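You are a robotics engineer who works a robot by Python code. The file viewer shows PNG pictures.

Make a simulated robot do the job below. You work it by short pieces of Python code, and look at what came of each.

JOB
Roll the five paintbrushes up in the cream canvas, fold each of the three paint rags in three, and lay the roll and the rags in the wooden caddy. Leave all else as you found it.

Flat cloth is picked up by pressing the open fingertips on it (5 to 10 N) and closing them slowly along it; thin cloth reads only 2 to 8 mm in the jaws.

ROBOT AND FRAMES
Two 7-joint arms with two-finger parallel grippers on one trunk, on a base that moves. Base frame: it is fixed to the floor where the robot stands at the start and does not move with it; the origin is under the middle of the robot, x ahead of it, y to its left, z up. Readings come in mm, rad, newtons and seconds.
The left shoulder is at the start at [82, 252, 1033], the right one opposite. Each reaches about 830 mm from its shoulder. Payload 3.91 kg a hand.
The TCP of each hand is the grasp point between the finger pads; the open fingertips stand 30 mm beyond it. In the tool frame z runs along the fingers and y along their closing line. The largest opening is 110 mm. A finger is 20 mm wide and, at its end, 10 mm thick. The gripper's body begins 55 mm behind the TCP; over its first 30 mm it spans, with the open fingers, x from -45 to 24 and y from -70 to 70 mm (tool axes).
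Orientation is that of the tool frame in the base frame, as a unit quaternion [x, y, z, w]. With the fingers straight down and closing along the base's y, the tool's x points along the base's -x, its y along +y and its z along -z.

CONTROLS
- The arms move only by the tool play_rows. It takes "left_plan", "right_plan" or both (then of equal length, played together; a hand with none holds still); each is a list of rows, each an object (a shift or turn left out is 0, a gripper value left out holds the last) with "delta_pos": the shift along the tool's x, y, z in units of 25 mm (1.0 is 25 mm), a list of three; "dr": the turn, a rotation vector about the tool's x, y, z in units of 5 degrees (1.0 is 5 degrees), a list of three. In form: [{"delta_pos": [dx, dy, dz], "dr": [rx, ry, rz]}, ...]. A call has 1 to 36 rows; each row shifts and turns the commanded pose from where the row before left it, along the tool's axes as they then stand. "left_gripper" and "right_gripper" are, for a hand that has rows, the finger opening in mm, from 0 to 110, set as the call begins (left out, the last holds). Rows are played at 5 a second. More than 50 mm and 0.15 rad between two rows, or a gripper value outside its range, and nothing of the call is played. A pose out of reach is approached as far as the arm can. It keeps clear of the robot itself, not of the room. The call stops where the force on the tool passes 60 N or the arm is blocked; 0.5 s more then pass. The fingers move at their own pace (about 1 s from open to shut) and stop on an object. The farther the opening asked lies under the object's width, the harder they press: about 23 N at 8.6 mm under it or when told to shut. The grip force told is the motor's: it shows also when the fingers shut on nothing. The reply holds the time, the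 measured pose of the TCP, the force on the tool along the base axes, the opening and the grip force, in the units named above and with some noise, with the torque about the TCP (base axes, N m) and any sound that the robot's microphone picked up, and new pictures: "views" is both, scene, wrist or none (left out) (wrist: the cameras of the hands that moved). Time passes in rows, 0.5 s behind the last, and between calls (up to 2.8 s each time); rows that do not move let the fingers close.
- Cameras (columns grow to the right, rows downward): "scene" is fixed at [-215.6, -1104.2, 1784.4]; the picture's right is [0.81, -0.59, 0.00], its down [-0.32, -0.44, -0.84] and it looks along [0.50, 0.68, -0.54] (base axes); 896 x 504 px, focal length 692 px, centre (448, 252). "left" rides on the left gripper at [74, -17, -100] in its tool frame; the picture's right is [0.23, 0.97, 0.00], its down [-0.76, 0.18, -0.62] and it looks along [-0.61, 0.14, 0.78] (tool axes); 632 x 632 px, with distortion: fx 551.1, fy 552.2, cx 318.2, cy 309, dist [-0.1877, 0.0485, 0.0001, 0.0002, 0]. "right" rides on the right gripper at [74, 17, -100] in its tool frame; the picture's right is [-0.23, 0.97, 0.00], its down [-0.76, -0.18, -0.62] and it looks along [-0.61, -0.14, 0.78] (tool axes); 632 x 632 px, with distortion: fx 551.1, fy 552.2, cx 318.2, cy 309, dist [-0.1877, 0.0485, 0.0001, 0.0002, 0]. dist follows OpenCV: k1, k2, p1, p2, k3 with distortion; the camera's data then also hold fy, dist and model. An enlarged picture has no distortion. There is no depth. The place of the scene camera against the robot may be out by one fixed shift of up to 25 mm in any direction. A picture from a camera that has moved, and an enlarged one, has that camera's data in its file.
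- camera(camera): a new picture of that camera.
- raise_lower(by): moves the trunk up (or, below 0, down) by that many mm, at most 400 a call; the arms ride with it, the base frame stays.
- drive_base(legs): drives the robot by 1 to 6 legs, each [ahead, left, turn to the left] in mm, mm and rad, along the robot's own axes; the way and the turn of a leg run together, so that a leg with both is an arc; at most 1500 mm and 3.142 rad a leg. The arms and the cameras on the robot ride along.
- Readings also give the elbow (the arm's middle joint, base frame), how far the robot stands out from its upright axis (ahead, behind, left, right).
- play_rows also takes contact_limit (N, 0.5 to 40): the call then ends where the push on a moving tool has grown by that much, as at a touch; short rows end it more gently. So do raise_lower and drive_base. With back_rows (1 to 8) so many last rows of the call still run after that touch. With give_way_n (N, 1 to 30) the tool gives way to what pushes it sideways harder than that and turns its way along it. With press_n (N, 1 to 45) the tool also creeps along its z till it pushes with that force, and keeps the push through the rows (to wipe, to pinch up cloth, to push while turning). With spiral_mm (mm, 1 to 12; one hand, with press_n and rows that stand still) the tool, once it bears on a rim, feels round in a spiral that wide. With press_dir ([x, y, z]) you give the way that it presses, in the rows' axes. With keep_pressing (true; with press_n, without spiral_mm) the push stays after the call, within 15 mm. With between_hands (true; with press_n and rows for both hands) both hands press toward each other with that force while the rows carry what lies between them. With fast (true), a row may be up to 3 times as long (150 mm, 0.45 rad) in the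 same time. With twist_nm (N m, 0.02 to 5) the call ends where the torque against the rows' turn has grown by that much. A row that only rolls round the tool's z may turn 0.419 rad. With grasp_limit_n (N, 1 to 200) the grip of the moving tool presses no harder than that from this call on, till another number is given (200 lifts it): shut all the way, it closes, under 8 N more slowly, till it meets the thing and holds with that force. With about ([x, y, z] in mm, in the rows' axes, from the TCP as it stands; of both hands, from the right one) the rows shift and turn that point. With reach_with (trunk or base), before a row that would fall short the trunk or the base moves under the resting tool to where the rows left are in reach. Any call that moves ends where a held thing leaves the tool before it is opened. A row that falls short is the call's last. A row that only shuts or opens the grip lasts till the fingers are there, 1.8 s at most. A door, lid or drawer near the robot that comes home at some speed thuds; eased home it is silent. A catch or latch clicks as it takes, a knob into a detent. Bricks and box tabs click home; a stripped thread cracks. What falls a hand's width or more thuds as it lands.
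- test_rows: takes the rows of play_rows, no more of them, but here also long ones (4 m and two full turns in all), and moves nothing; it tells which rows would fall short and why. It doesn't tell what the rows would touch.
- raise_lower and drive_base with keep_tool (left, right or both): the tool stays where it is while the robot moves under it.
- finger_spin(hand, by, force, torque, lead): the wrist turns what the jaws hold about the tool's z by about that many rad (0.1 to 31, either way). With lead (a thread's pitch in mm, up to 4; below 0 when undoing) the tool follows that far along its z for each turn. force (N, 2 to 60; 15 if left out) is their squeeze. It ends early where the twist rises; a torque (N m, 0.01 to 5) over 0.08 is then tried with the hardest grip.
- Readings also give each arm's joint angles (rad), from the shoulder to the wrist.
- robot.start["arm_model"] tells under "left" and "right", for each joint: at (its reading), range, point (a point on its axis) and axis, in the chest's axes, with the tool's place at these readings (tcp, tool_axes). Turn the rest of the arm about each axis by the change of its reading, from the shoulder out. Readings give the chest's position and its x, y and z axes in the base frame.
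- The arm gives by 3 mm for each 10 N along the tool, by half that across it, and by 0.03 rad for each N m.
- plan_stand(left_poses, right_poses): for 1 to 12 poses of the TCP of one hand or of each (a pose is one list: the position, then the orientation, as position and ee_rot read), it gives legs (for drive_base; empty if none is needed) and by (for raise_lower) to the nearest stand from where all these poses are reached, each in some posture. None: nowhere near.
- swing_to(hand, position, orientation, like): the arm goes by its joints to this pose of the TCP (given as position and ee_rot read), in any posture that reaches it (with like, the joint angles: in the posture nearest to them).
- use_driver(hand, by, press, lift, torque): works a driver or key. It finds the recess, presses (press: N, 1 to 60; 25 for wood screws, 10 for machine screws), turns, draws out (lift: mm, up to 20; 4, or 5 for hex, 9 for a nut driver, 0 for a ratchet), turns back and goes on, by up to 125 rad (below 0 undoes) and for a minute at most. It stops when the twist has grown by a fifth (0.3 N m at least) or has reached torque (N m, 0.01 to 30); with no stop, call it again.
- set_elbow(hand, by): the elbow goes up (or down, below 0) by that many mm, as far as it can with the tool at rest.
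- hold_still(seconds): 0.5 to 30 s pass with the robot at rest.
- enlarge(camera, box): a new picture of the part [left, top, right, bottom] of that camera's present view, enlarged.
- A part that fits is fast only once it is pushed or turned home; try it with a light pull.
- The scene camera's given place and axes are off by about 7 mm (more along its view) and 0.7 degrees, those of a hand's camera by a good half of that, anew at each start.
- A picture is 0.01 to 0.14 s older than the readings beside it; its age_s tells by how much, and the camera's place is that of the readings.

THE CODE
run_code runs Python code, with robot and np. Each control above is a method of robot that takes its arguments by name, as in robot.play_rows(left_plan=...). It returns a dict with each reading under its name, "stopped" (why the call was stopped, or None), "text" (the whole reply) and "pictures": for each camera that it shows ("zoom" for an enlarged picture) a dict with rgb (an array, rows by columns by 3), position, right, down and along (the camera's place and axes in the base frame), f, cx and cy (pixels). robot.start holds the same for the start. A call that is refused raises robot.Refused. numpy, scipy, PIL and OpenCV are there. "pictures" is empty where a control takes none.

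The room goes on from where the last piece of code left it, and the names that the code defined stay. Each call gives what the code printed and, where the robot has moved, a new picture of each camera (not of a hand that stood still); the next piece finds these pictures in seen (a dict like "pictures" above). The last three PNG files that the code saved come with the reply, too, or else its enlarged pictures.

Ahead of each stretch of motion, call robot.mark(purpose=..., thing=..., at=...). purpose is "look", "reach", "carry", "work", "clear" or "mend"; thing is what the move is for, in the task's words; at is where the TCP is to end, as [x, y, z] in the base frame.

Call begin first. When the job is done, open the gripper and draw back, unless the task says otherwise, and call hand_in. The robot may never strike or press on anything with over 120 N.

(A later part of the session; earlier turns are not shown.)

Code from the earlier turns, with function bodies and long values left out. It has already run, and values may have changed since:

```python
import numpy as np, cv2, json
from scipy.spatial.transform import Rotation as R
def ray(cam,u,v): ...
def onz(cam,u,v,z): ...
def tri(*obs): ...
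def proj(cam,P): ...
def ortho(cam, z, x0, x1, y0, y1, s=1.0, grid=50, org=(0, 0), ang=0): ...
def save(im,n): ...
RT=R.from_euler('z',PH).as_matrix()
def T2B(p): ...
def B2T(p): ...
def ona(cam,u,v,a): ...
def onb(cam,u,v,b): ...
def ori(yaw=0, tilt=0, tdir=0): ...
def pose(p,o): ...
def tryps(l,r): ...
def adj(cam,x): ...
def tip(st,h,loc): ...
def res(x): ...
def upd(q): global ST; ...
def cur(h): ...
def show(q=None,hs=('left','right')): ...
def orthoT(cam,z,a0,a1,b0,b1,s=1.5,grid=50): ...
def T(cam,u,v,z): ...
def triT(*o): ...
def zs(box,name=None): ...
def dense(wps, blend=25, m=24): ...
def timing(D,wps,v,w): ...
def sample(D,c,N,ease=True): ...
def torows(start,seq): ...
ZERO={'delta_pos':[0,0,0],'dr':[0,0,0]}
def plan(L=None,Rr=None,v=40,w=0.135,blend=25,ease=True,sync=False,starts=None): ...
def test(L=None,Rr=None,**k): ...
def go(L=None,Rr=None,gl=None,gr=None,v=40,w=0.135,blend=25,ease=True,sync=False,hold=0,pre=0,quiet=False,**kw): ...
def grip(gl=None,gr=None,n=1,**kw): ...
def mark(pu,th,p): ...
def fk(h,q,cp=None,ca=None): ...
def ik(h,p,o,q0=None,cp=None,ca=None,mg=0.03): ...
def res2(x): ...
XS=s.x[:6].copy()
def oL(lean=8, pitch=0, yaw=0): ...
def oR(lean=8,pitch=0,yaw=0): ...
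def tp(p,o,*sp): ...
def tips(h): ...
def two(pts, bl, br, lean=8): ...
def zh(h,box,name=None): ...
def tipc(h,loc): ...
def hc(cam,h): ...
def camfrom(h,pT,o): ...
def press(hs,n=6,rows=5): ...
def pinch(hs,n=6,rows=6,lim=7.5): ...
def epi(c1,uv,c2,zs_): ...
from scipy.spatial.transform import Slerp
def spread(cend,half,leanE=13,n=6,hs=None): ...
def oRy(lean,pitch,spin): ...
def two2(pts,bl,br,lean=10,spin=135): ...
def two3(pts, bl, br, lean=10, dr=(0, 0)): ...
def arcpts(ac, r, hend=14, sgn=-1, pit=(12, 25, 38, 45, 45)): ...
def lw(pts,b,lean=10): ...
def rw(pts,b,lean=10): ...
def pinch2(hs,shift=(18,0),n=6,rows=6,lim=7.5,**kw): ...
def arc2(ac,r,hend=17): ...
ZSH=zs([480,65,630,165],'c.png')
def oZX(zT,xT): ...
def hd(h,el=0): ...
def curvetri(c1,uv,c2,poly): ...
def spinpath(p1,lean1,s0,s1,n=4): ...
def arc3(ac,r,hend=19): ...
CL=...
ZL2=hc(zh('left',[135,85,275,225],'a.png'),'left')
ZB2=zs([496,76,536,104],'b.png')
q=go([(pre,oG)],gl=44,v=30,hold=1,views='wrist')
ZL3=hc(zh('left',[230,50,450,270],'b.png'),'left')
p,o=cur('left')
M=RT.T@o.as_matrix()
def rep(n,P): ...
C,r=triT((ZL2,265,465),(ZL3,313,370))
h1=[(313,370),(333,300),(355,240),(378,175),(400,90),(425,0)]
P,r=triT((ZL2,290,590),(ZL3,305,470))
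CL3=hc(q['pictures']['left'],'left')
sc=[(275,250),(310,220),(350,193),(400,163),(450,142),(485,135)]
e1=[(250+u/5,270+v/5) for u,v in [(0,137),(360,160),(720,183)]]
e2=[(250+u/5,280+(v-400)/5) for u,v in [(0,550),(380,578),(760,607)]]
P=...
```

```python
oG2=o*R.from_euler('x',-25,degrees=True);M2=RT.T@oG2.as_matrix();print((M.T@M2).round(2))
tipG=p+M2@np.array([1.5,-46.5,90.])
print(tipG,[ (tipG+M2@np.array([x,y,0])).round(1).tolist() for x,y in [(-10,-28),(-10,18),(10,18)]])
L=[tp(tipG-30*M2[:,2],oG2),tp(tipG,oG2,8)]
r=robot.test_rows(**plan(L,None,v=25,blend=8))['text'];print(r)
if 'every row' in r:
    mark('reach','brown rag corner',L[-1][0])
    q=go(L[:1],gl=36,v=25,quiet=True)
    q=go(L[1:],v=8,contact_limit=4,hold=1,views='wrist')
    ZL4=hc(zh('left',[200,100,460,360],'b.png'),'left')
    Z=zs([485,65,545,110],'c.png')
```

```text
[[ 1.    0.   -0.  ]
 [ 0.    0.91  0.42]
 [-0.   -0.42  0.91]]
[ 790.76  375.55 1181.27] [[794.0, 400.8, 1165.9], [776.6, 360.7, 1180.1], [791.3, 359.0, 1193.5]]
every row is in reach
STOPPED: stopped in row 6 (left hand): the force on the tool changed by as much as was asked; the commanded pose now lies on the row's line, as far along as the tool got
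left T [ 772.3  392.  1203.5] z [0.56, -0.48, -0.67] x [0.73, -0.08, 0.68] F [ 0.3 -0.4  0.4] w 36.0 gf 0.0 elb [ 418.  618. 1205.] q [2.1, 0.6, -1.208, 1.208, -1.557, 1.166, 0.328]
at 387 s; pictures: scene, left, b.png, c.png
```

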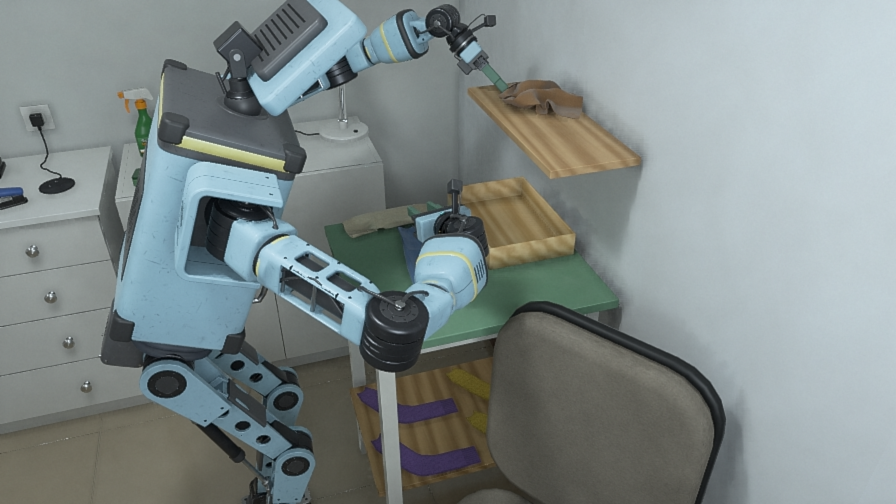

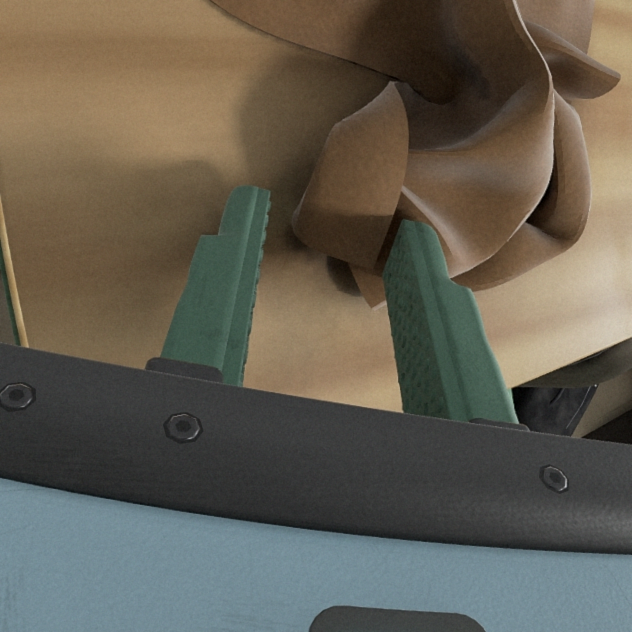

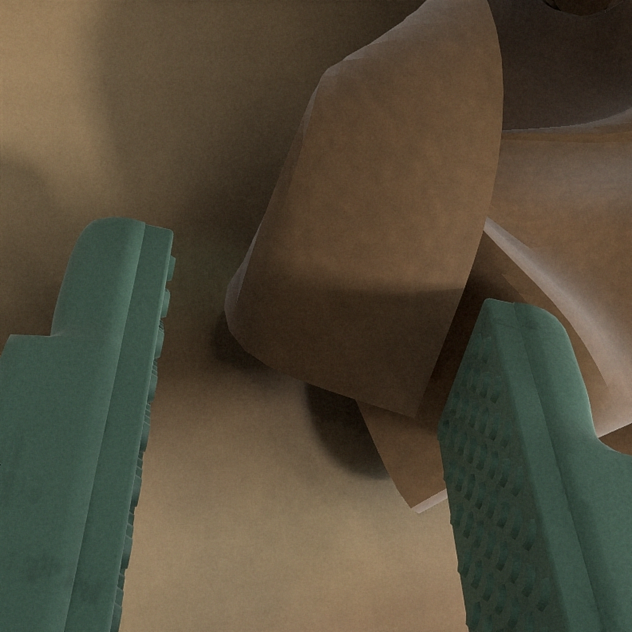

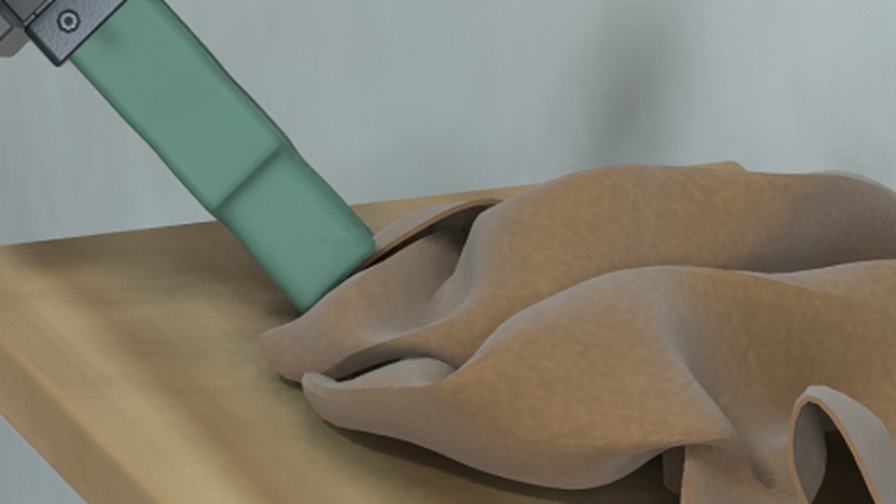

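```python
p,o=cur('left');M=RT.T@o.as_matrix()
q=go([(p+M@np.array([1,4,1]),o),(p+M@np.array([1.5,4,7]),o)],gl=28,v=5,blend=1,contact_limit=5,hold=1,views='wrist')
ZL4=hc(zh('left',[220,120,460,360],'b.png'),'left')
Z=zs([485,65,545,110],'c.png')
```

```text
left T [ 774.6  385.4 1202.3] z [0.57, -0.48, -0.67] x [0.73, -0.08, 0.68] F [-1.  -0.   1.7] w 27.9 gf 0.0 elb [ 420.  614. 1205.] q [2.098, 0.583, -1.211, 1.196, -1.564, 1.159, 0.332]
at 387 s; pictures: scene, left, b.png, c.png
```

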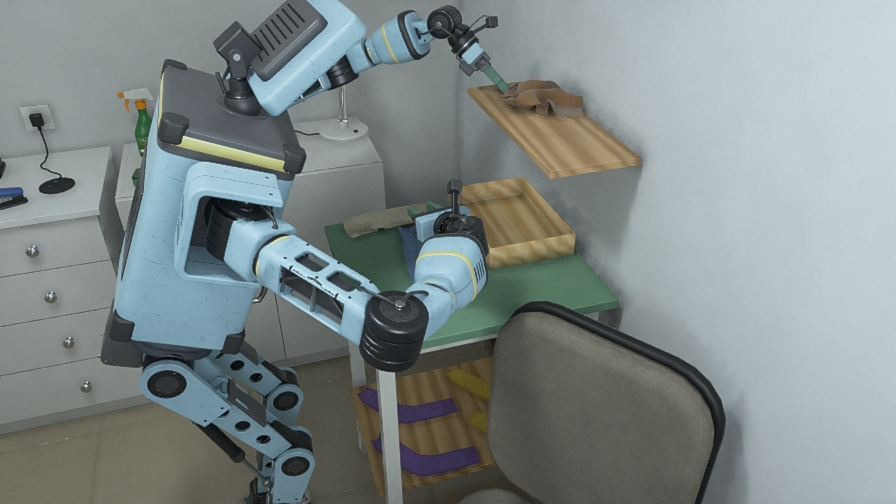

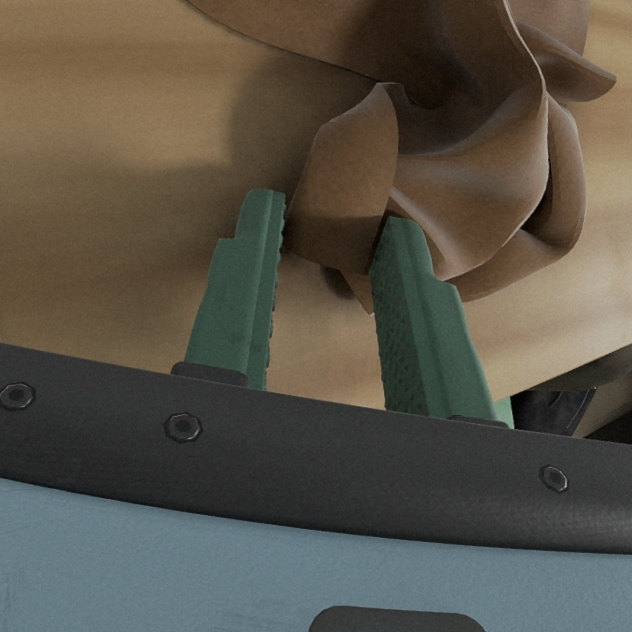

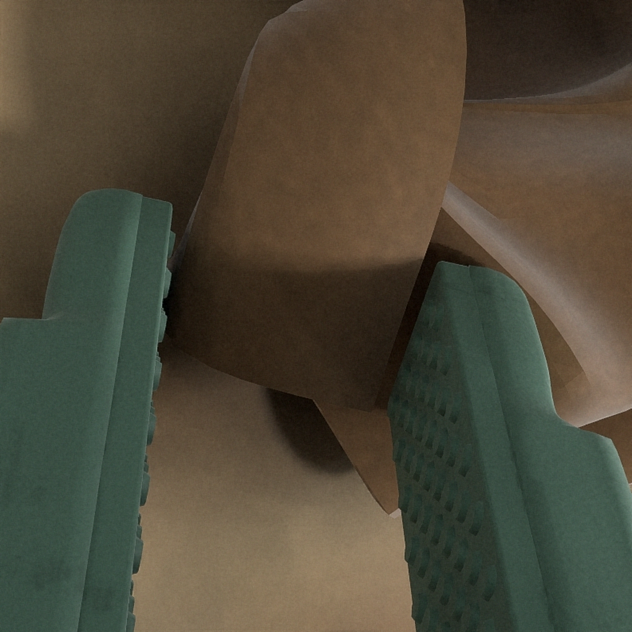

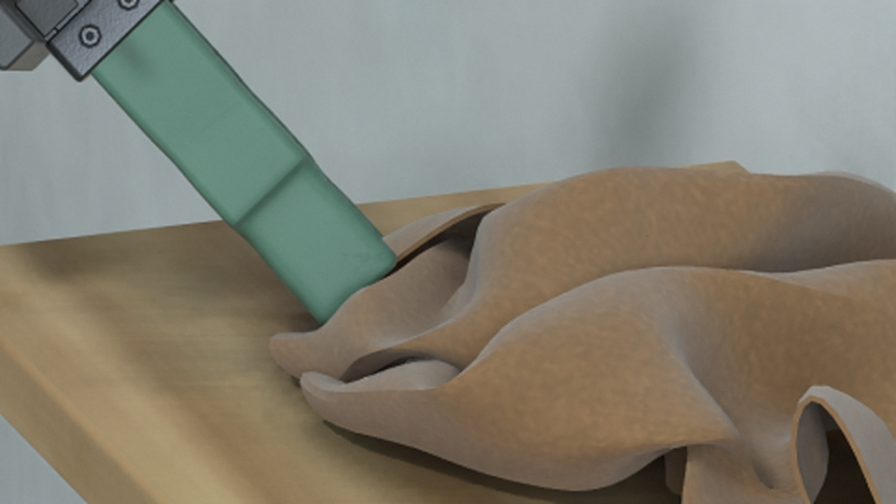

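```python
rows=[{'delta_pos':[0,d/25,0],'dr':[0,0,0]} for d in (5,4,3)]+[ZERO]*4
q=upd(robot.play_rows(left_plan=rows,left_gripper=0,grasp_limit_n=7.5,views='wrist'));show(q,['left'])
ZL4=hc(zh('left',[220,120,460,360],'b.png'),'left')
Z=zs([485,65,545,110],'c.png')
```

```text
left T [ 770.9  374.8 1205. ] z [0.56, -0.48, -0.67] x [0.73, -0.08, 0.67] F [-0.1  0.3 -0.2] w 2.7 gf 10.8 elb [ 422.  611. 1208.] q [2.105, 0.576, -1.216, 1.218, -1.578, 1.161, 0.37]
at 389 s; pictures: scene, left, b.png, c.png
```

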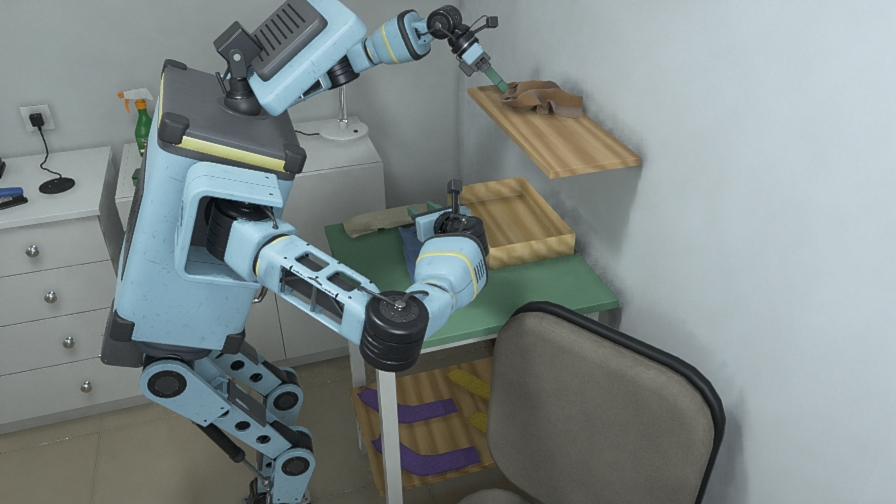

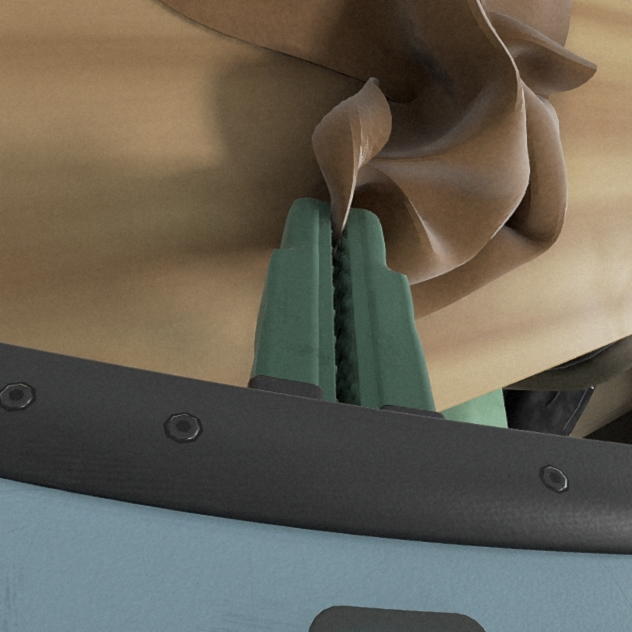

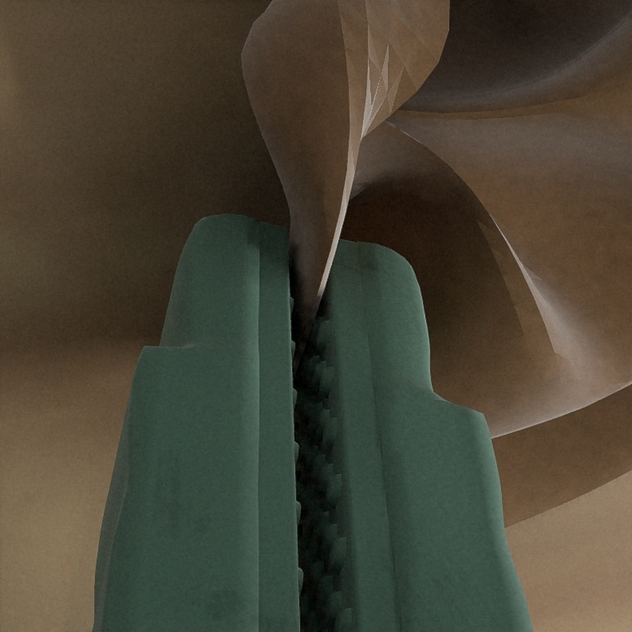

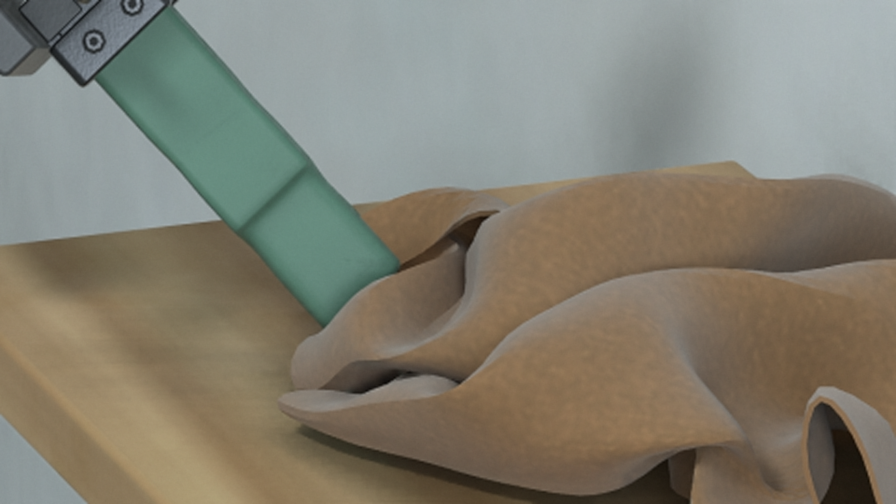

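```python
q=grip(gl=0,n=2,grasp_limit_n=20)
p,o=cur('left');oE=oL(20)
sl=Slerp([0,1],R.concatenate([o,oE]))
L=[(np.array([752,385,1255.]),sl(0.02)),(np.array([690,385,1320.]),sl(0.15)),(np.array([600,380,1320.]),sl(0.5)),tp((500,360,1215),oE)]
r=robot.test_rows(**plan(L,None,v=28,blend=45))['text'];print(r)
if 'every row' in r:
    mark('carry','brown rag',L[-1][0])
    q=go(L,v=28,blend=45,hold=4)
    q=robot.hold_still(seconds=3)
    CL=hc(robot.camera(camera='left')['pictures']['left'],'left');CR=hc(robot.camera(camera='right')['pictures']['right'],'right')
    ZL=hc(zh('left',[200,30,460,290],'a.png'),'left')
```

```text
left T [ 770.8  374.7 1205.1] z [0.56, -0.48, -0.67] x [0.73, -0.08, 0.67] F [-0.1  0.3 -0.1] w 2.7 gf 23.3 elb [ 422.  611. 1208.] q [2.107, 0.576, -1.216, 1.218, -1.578, 1.161, 0.37]
every row is in reach
left T [ 500.3  370.8 1243. ] z [-0.0, -0.34, -0.94] x [0.01, -0.94, 0.34] F [-0.3 -0.1 -0.3] w 2.7 gf 23.3 elb [ 378.  661. 1249.] q [2.265, 0.75, -1.126, 1.777, -1.056, 1.801, -0.333]
at 398 s; pictures: scene, left, a.png
```

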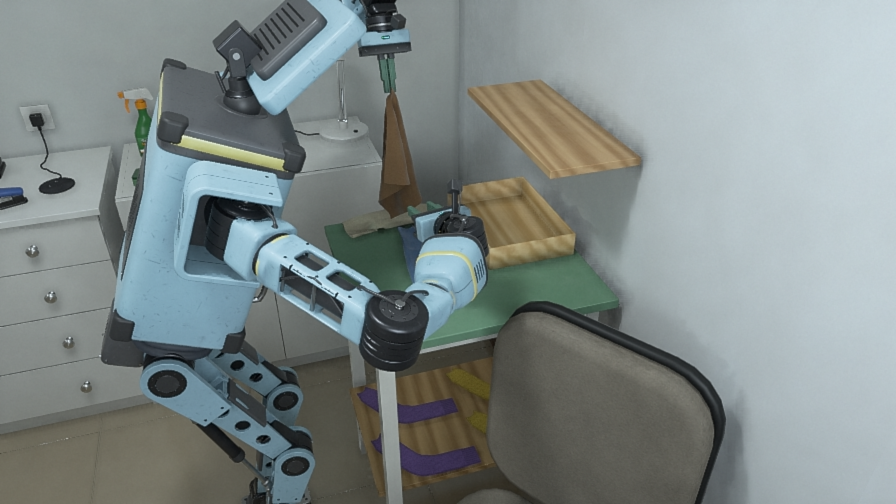

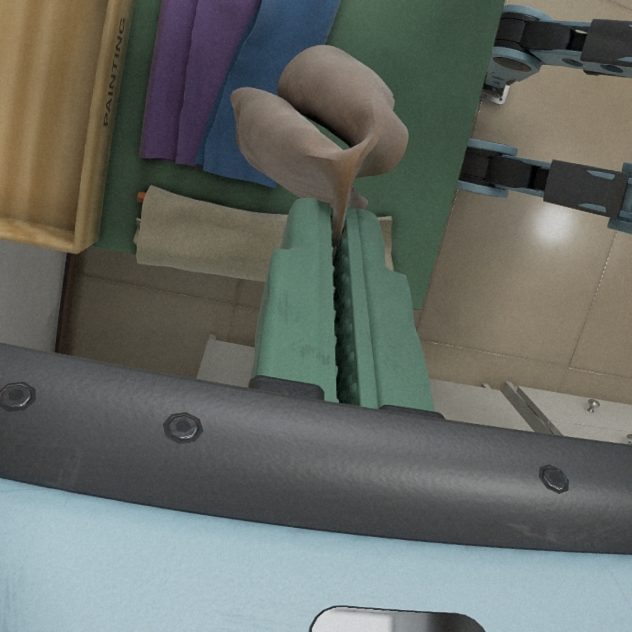

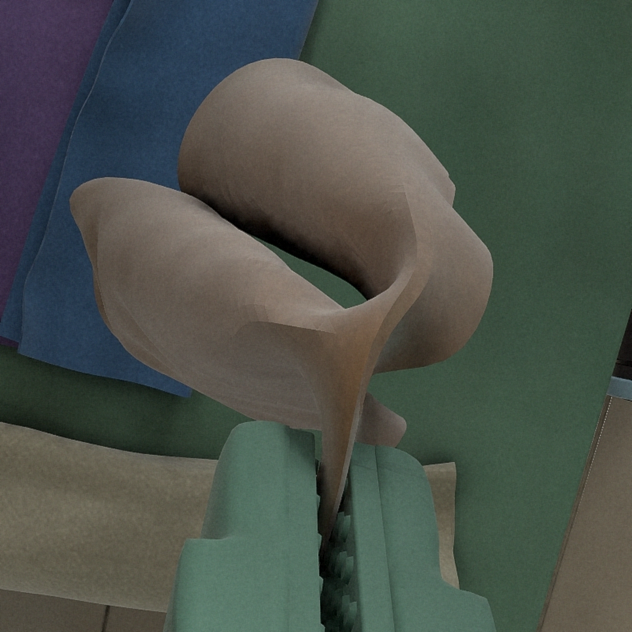

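```python
ZS=zs([335,85,465,225],'a.png')
CR=hc(robot.camera(camera='right')['pictures']['right'],'right');save(CR['rgb'],'b.png')
```

```text
at 401 s; pictures: a.png, b.png
```

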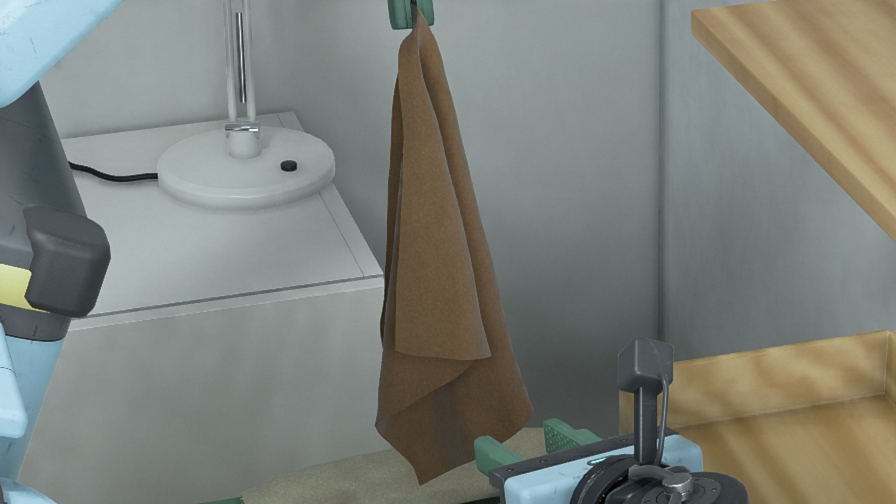

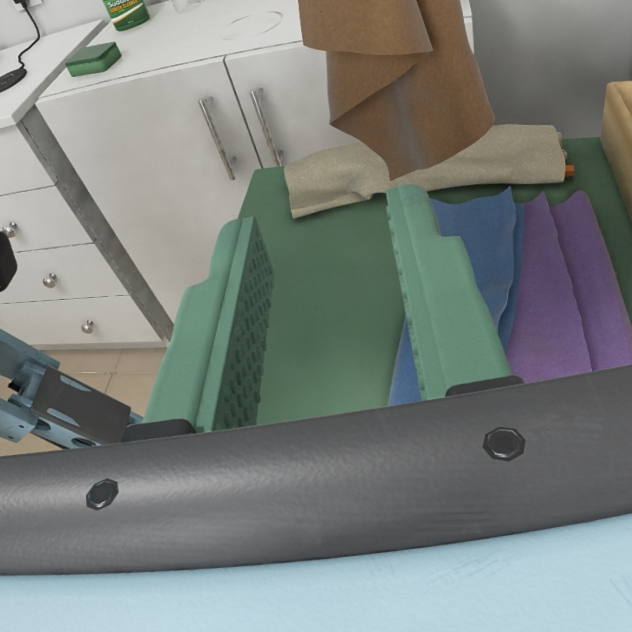

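```python
ZR=hc(zh('right',[260,0,460,200],'b.png'),'right')
ZL=hc(zh('left',[260,30,430,200],'a.png'),'left')
ZS=zs([360,130,430,220],'c.png')
A,r=triT((CR,302,45),(adj(robot.camera(camera='scene')['pictures']['scene'],XS),384.5,182.3));print(A,r,np.linalg.norm(A-tips('left')),proj(ZL,T2B(A)),proj(ZS,T2B(A)))
```

```text
[ 459.5  296.1 1031.9] [0.7, 0.7] 198.1769852772079 [[482.28 205.82]] [[389.45 291.28]]
at 401 s; pictures: b.png, a.png, c.png
```

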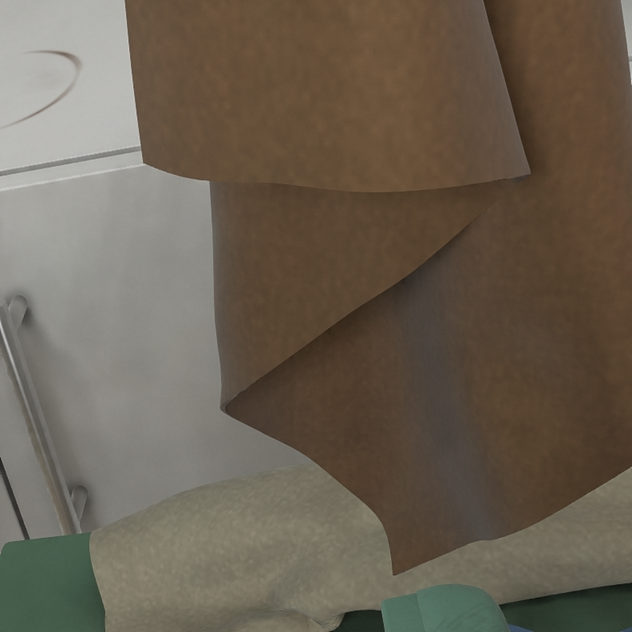

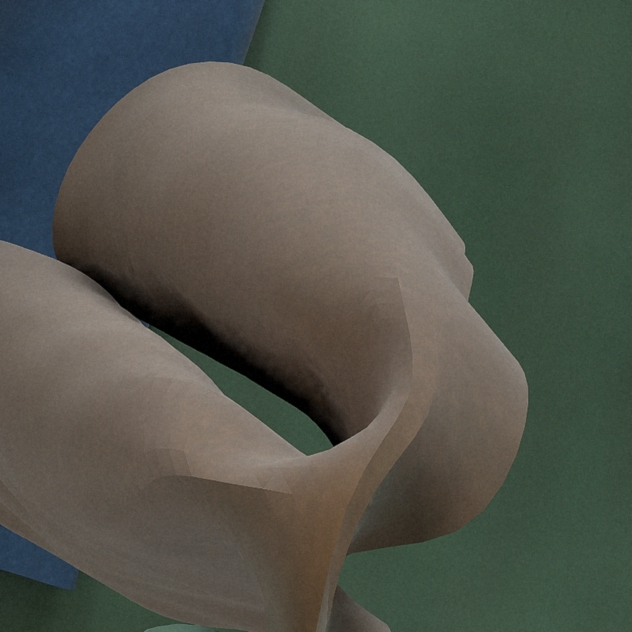

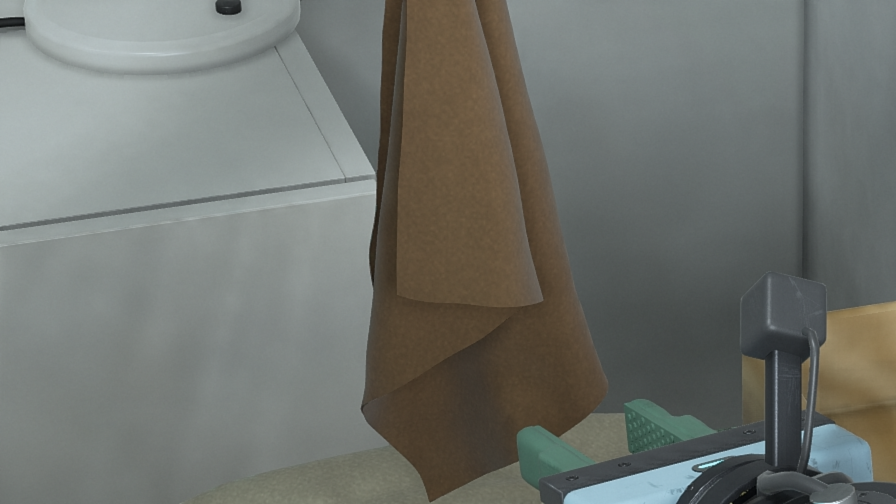

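```python
for uv in [(465,250),(473,268)]:
    A,r=triT((ZR,143,163),(ZS,398,294),(ZL,*uv));print(A,r,np.linalg.norm(A-tips('left')))
print('flap',[T(ZL,*uv,1020).tolist() for uv in [(465,245),(410,175),(340,120),(240,65),(130,75),(55,220)]])
print('lobe',[T(ZL,*uv,985).tolist() for uv in [(470,300),(520,365),(525,440),(470,525)]])
print(triT((ZR,224,408),(ZS,362,407)),triT((ZR,393,574),(ZS,430,500)))
```

```text
[ 461.   301.6 1029. ] [2.4, 3.4, 1.6] 198.8598777472125
[ 460.2  303.7 1028.3] [2.1, 4.6, 2.8] 199.06368602283695
flap [[458.7, 301.3, 1020.0], [470.7, 292.8, 1020.0], [484.3, 287.3, 1020.0], [502.4, 283.1, 1020.0], [519.7, 288.7, 1020.0], [527.5, 313.0, 1020.0]]
lobe [[449.1, 306.9, 985.0], [436.6, 316.1, 985.0], [431.9, 329.2, 985.0], [438.4, 347.1, 985.0]]
(array([453.9, 336.5, 959.7]), [1.7, 1.7]) (array([483.8, 347. , 902.9]), [1.9, 1.9])
at 401 s; pictures: none, as the robot has not moved
```

```python
L=[tp((470,365,1215),oL(20,0,90))]
Rr=[(np.array([528,185,1050.]),oR(80,0,5))]
r=robot.test_rows(**plan(L,Rr,v=15,w=0.1,sync=True))['text'];print(r)
if 'every row' in r:
    mark('reach','brown rag second corner',[530,325,1027])
    q=go(L,Rr,gr=32,v=15,w=0.1,sync=True,hold=2)
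    q=robot.hold_still(seconds=4)
    ZR=hc(zh('right',[180,0,460,280],'b.png'),'right')
    ZL=hc(zh('left',[220,20,440,240],'a.png'),'left')
    ZS=zs([360,130,450,220],'c.png')
```

```text
left hand would fall short: row 15, 16 (row 15: the arm would meet the robot's body; short by 3.0 mm and 0.105 rad; the last pose is in reach with the trunk moved by 50.0 mm; with reach_with the robot looks for a place from which the rows are in reach)
at 401 s; pictures: scene
```

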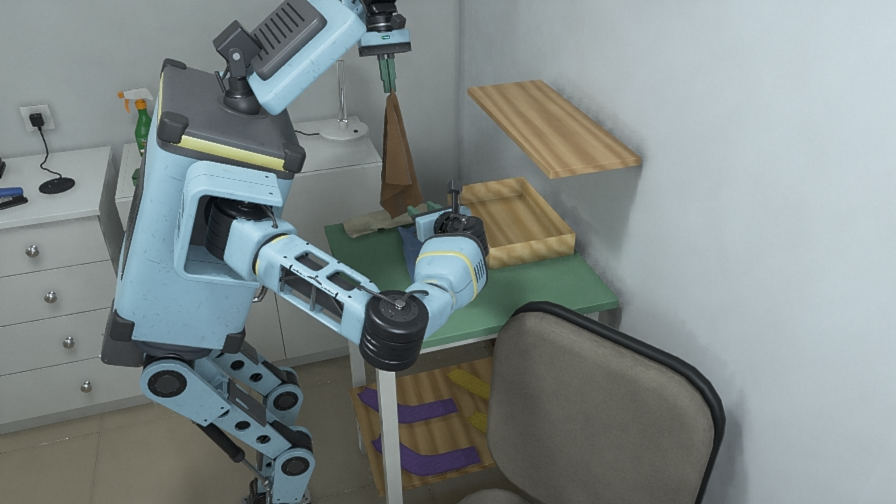

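```python
L=[tp((520,370,1210),oL(20,0,90))]
Rr=[(np.array([568,190,1048.]),oR(80,0,0))]
r=robot.test_rows(**plan(L,Rr,v=15,w=0.1,sync=True))['text'];print(r)
if 'every row' in r:
    mark('reach','brown rag second corner',[578,330,1022])
    q=go(L,Rr,gr=32,v=15,w=0.1,sync=True,hold=2)
    q=robot.hold_still(seconds=4)
    ZR=hc(zh('right',[180,0,460,280],'b.png'),'right')
    ZL=hc(zh('left',[220,20,440,240],'a.png'),'left')
    ZS=zs([370,130,470,230],'c.png')
```

```text
every row is in reach
left T [ 509.7  370.4 1238.1] z [0.34, -0.01, -0.94] x [0.94, -0.0, 0.34] F [-0.2 -0.1 -0.6] w 2.7 gf 23.2 elb [ 363.  648. 1305.] q [2.517, 0.707, -1.381, 1.943, -1.33, 1.792, 1.272]
right T [ 568.2  190.3 1047.7] z [-0.0, 0.98, -0.18] x [-0.0, 0.18, 0.98] F [ 0.4  0.  -1.3] w 31.3 gf 0.1 elb [ 389. -248. 1089.] q [1.693, 0.724, -1.421, 1.789, -0.569, 0.55, -1.281]
at 409 s; pictures: scene, right, left, b.png, a.png, c.png
```

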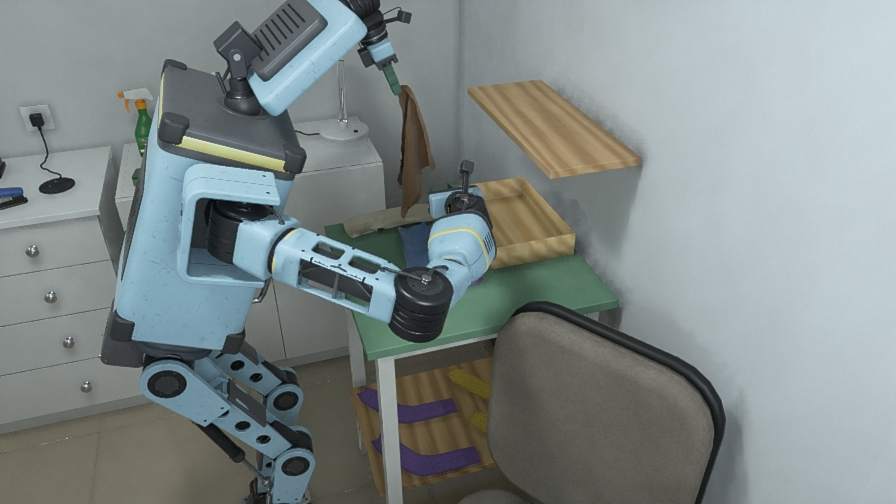

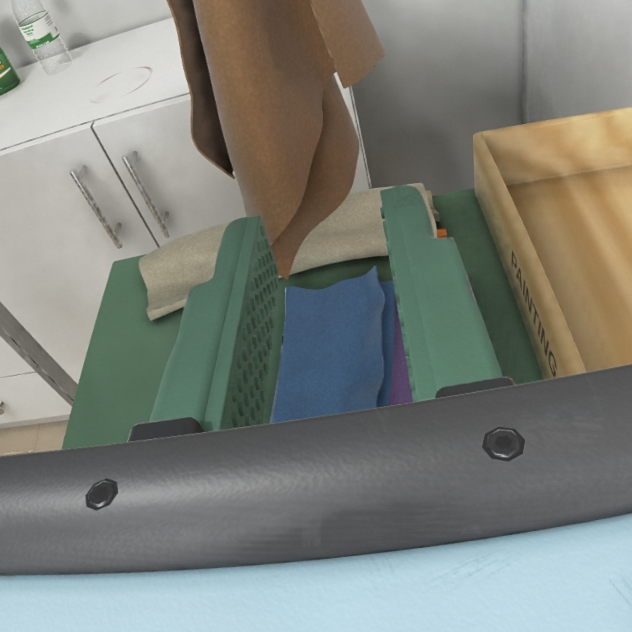

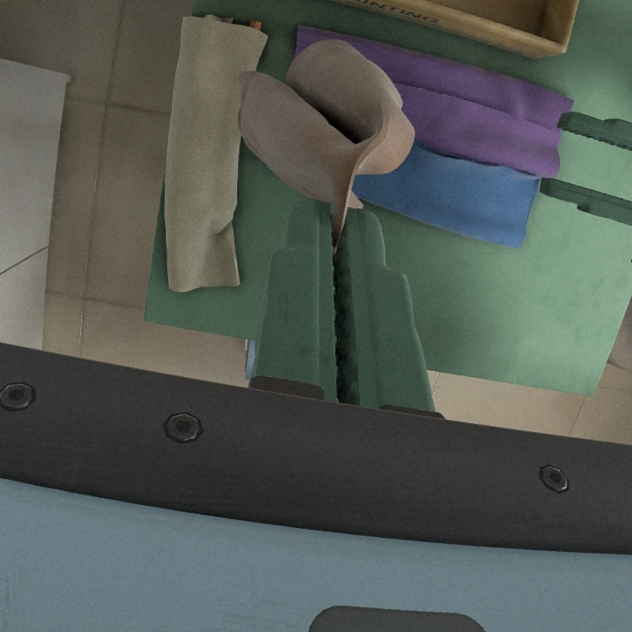

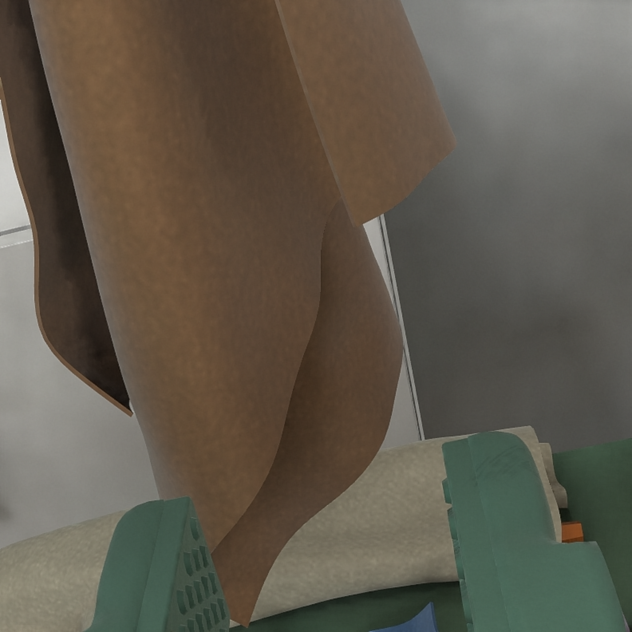

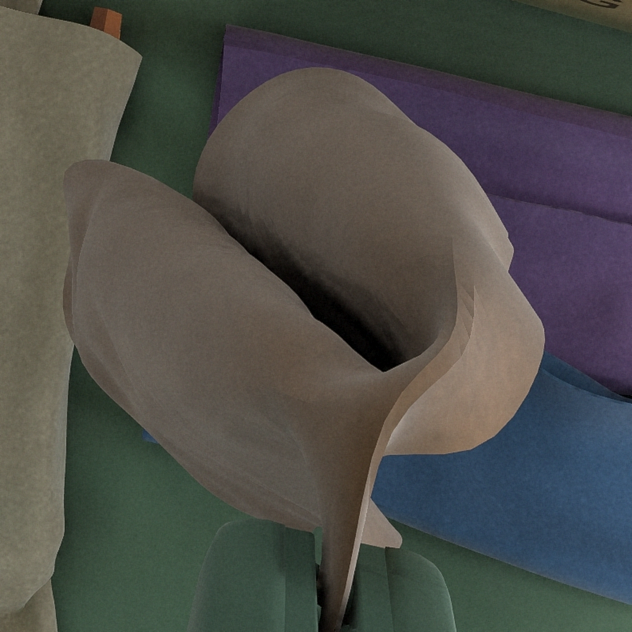

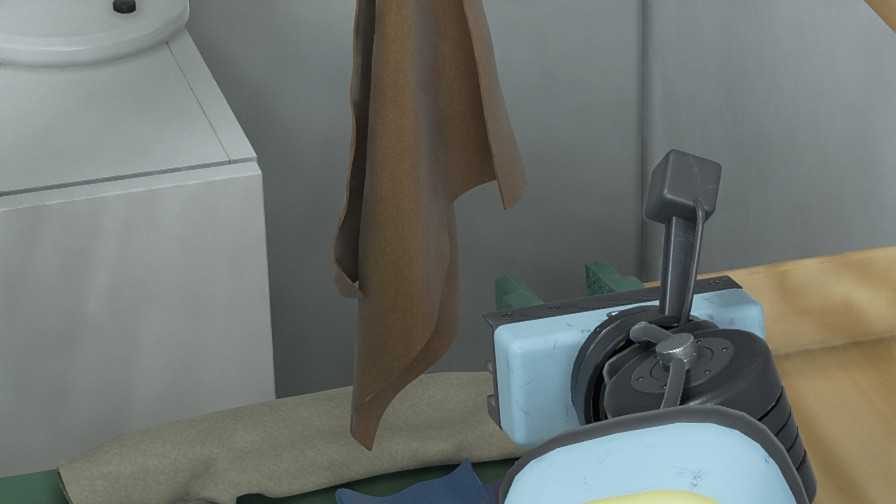

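```python
A,r=triT((ZR,355,226),(ZS,504,208),(ZL,510,250));print(A,r,np.linalg.norm(A-tips('left')))
print(triT((ZR,355,226),(ZL,510,250)),triT((ZR,456,145),(ZS,527,185)))
for uv in [(410,200),(435,172)]:
    print(curvetri(ZR,uv,ZL,[(510,245),(480,190),(440,140),(380,90),(330,68)]))
oV=oR(80,0,-18);M2=RT.T@oV.as_matrix()
tg=A+M2@np.array([5,0,-55])
q=go(None,[(tg,oV)],gr=26,v=25,hold=2,views='wrist')
ZR2=hc(zh('right',[220,60,440,280],'b.png'),'right')
ZL2=hc(zh('left',[330,40,550,260],'a.png'),'left')
```

```text
[ 575.8  321.5 1030.2] [0.5, 2.7, 2.3] 194.38253492101333
(array([ 574.4,  322.2, 1030.1]), [0.9, 0.9]) (array([ 597.9,  346.9, 1028.6]), [1.3, 1.3])
(array([ 586.9,  335. , 1026.6]), array([464., 170.]))
(array([ 593. ,  344.9, 1026.4]), array([425., 128.]))
right T [ 560.1  270.2 1044.6] z [0.3, 0.94, -0.18] x [0.06, 0.17, 0.98] F [ 0.4  0.1 -1.2] w 26.2 gf 0.0 elb [ 433. -195. 1167.] q [2.033, 0.534, -1.887, 1.962, -0.614, -0.206, -0.991]
at 411 s; pictures: scene, right, b.png, a.png
```

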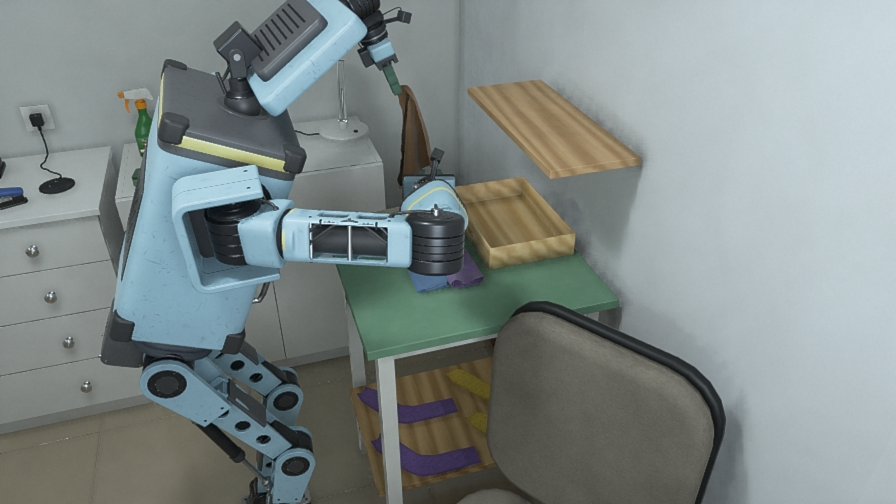

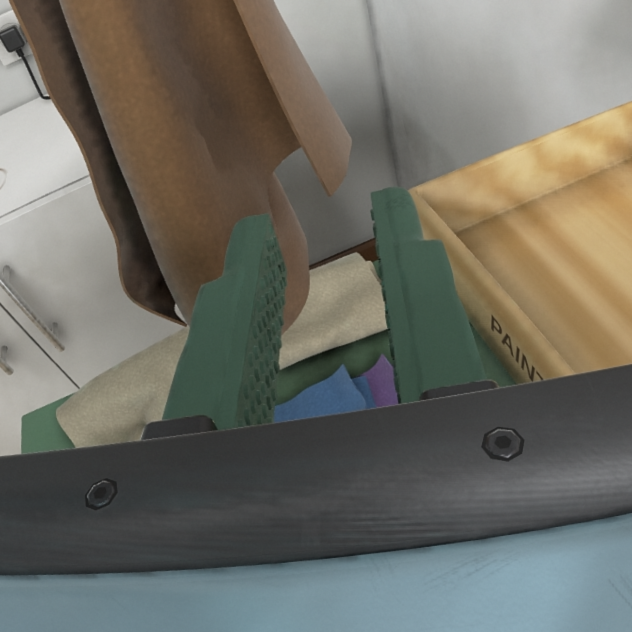

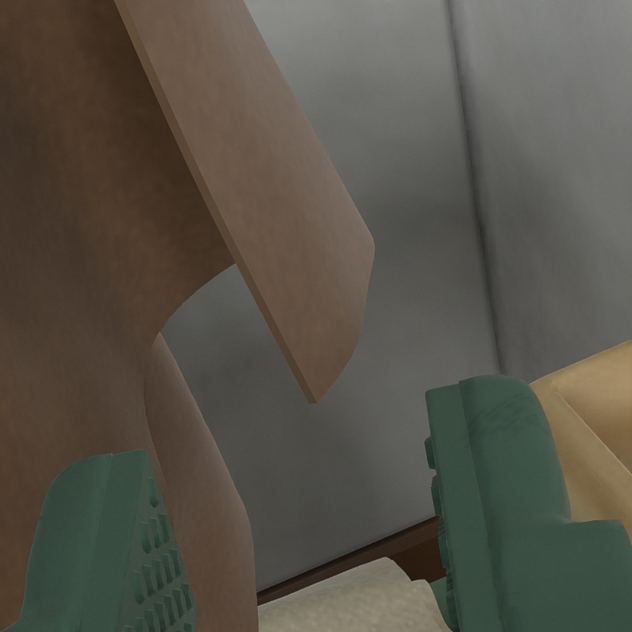

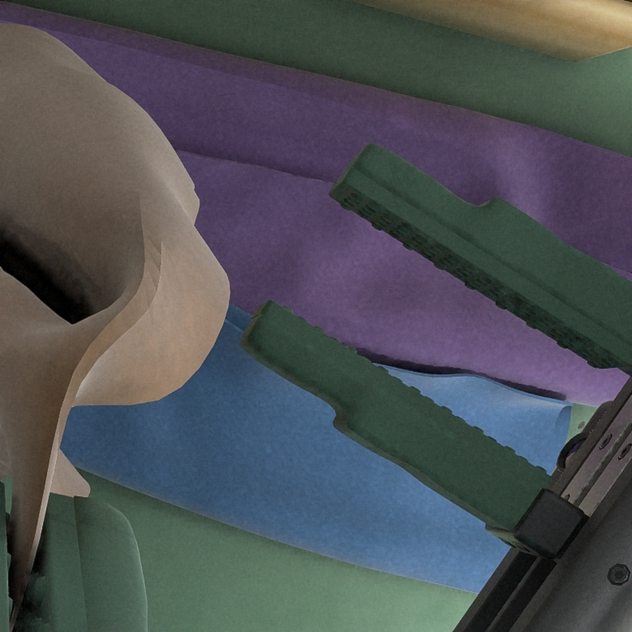

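```python
p,o=cur('right');M=RT.T@o.as_matrix()
A1,r=triT((ZR,355,226),(ZR2,314,403));print(A1,r,((A1-p)@M).round(1))
A2,r=triT((ZR2,314,403),(ZL2,198,200));print(A2,r,((A2-p)@M).round(1))
At=(((A1+A2)/2)-p)@M
tgt=p+M@(At+np.array([6,0,-13]))
mark('reach','brown rag second corner',tgt)
q=go(None,[(tgt,o)],v=14,hold=1,views='wrist')
ZR3=hc(zh('right',[220,100,440,320],'b.png'),'right')
ZL3=hc(zh('left',[330,40,550,260],'a.png'),'left')
```

```text
[ 576.2  318.2 1033.1] [1.1, 1.1] [-2.4  0.5 51.8]
[ 576.   321.8 1031.3] [1.6, 1.6] [-3.6 -0.8 55.5]
right T [ 572.6  309.2 1040.7] z [0.3, 0.94, -0.18] x [0.06, 0.17, 0.98] F [ 0.5  0.2 -1. ] w 26.2 gf 0.0 elb [ 449. -156. 1164.] q [2.023, 0.41, -1.88, 1.85, -0.592, -0.218, -0.986]
at 412 s; pictures: scene, right, b.png, a.png
```

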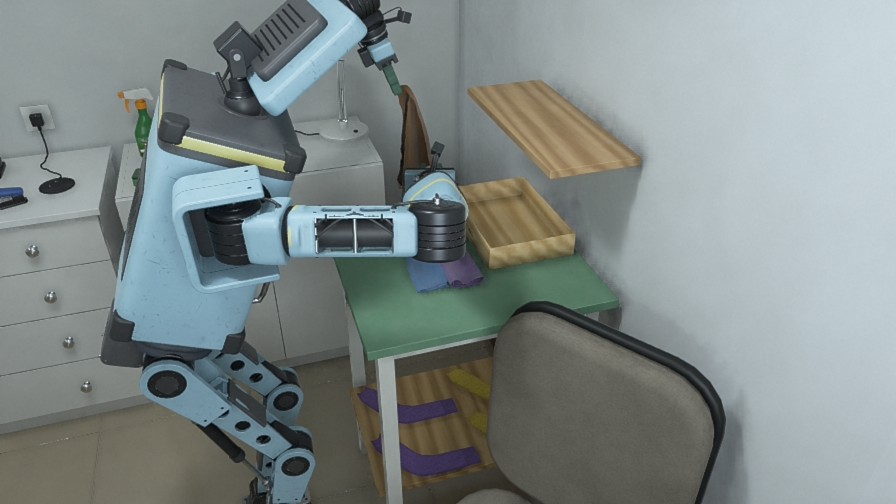

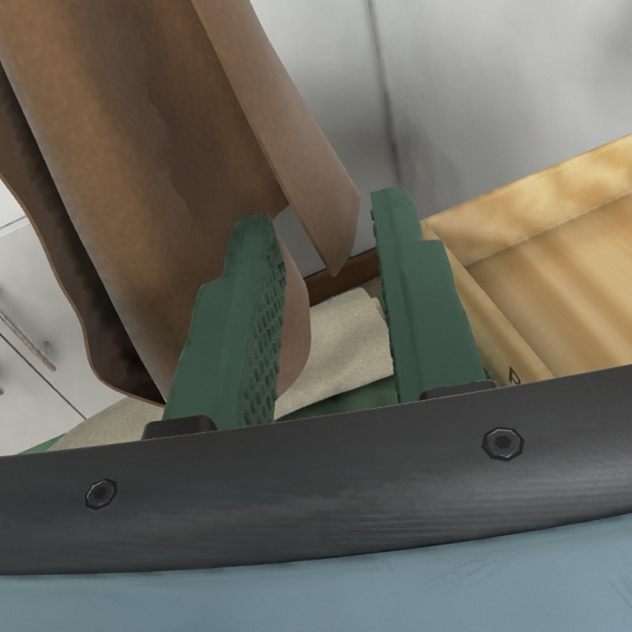

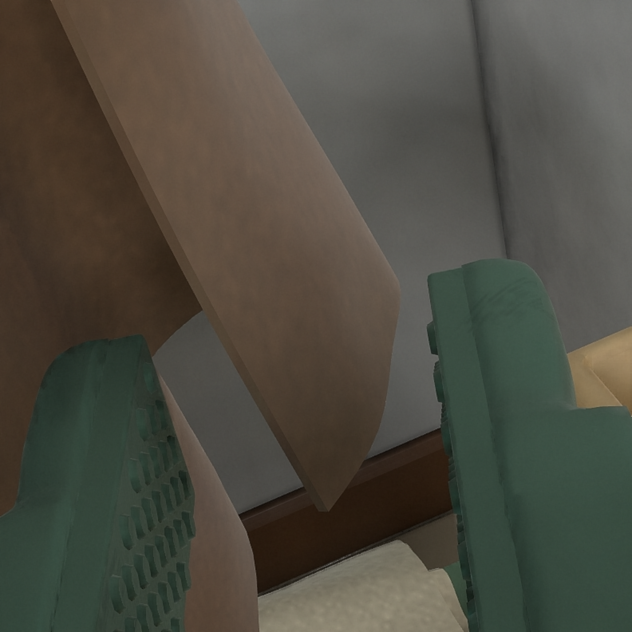

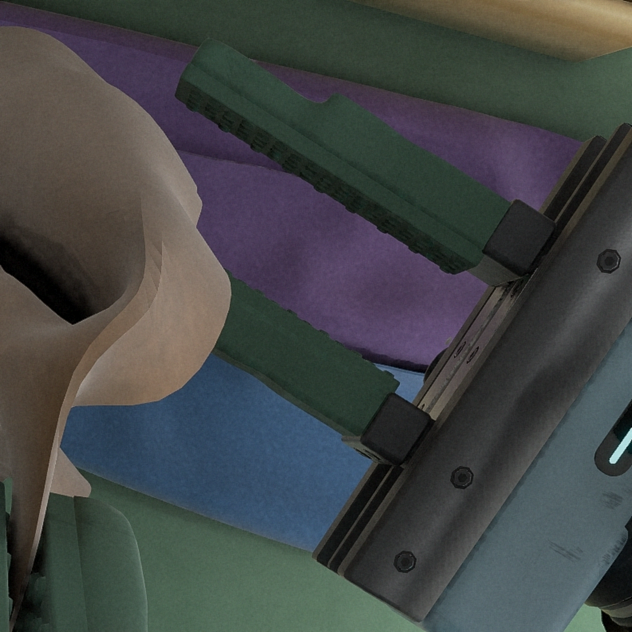

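```python
p,o=cur('right');M=RT.T@o.as_matrix()
A1,r=triT((ZR3,328,511),(ZR2,314,403));print(A1,r,((A1-p)@M).round(1))
A2,r=triT((ZR3,328,511),(ZL3,200,200));print(A2,r,((A2-p)@M).round(1))
At=(((A1+A2)/2)-p)@M
d=np.array([At[0]+5,At[1],max(0,At[2]-14)]);print(d)
if np.linalg.norm(d)>3: q=go(None,[(p+M@d,o)],v=10,quiet=True)
q=grip(gr=0,n=3,grasp_limit_n=20,views='wrist')
ZR3=hc(zh('right',[220,100,440,320],'b.png'),'right')
print(np.linalg.norm(tips('left')-tips('right')))
```

```text
[ 578.6  327.9 1027. ] [0.3, 0.3] [-10.    0.   21.7]
[ 575.9  322.  1032.8] [1.5, 1.5] [-5.5 -0.8 14.4]
[-2.74 -0.37  4.06]
right T [ 573.2  312.1 1037.5] z [0.3, 0.94, -0.18] x [0.06, 0.17, 0.98] F [ 0.4  0.  -1.3] w 2.0 gf 23.2 elb [ 450. -153. 1161.] q [2.012, 0.4, -1.878, 1.84, -0.597, -0.218, -0.988]
190.79638825354982
at 414 s; pictures: scene, right, b.png
```

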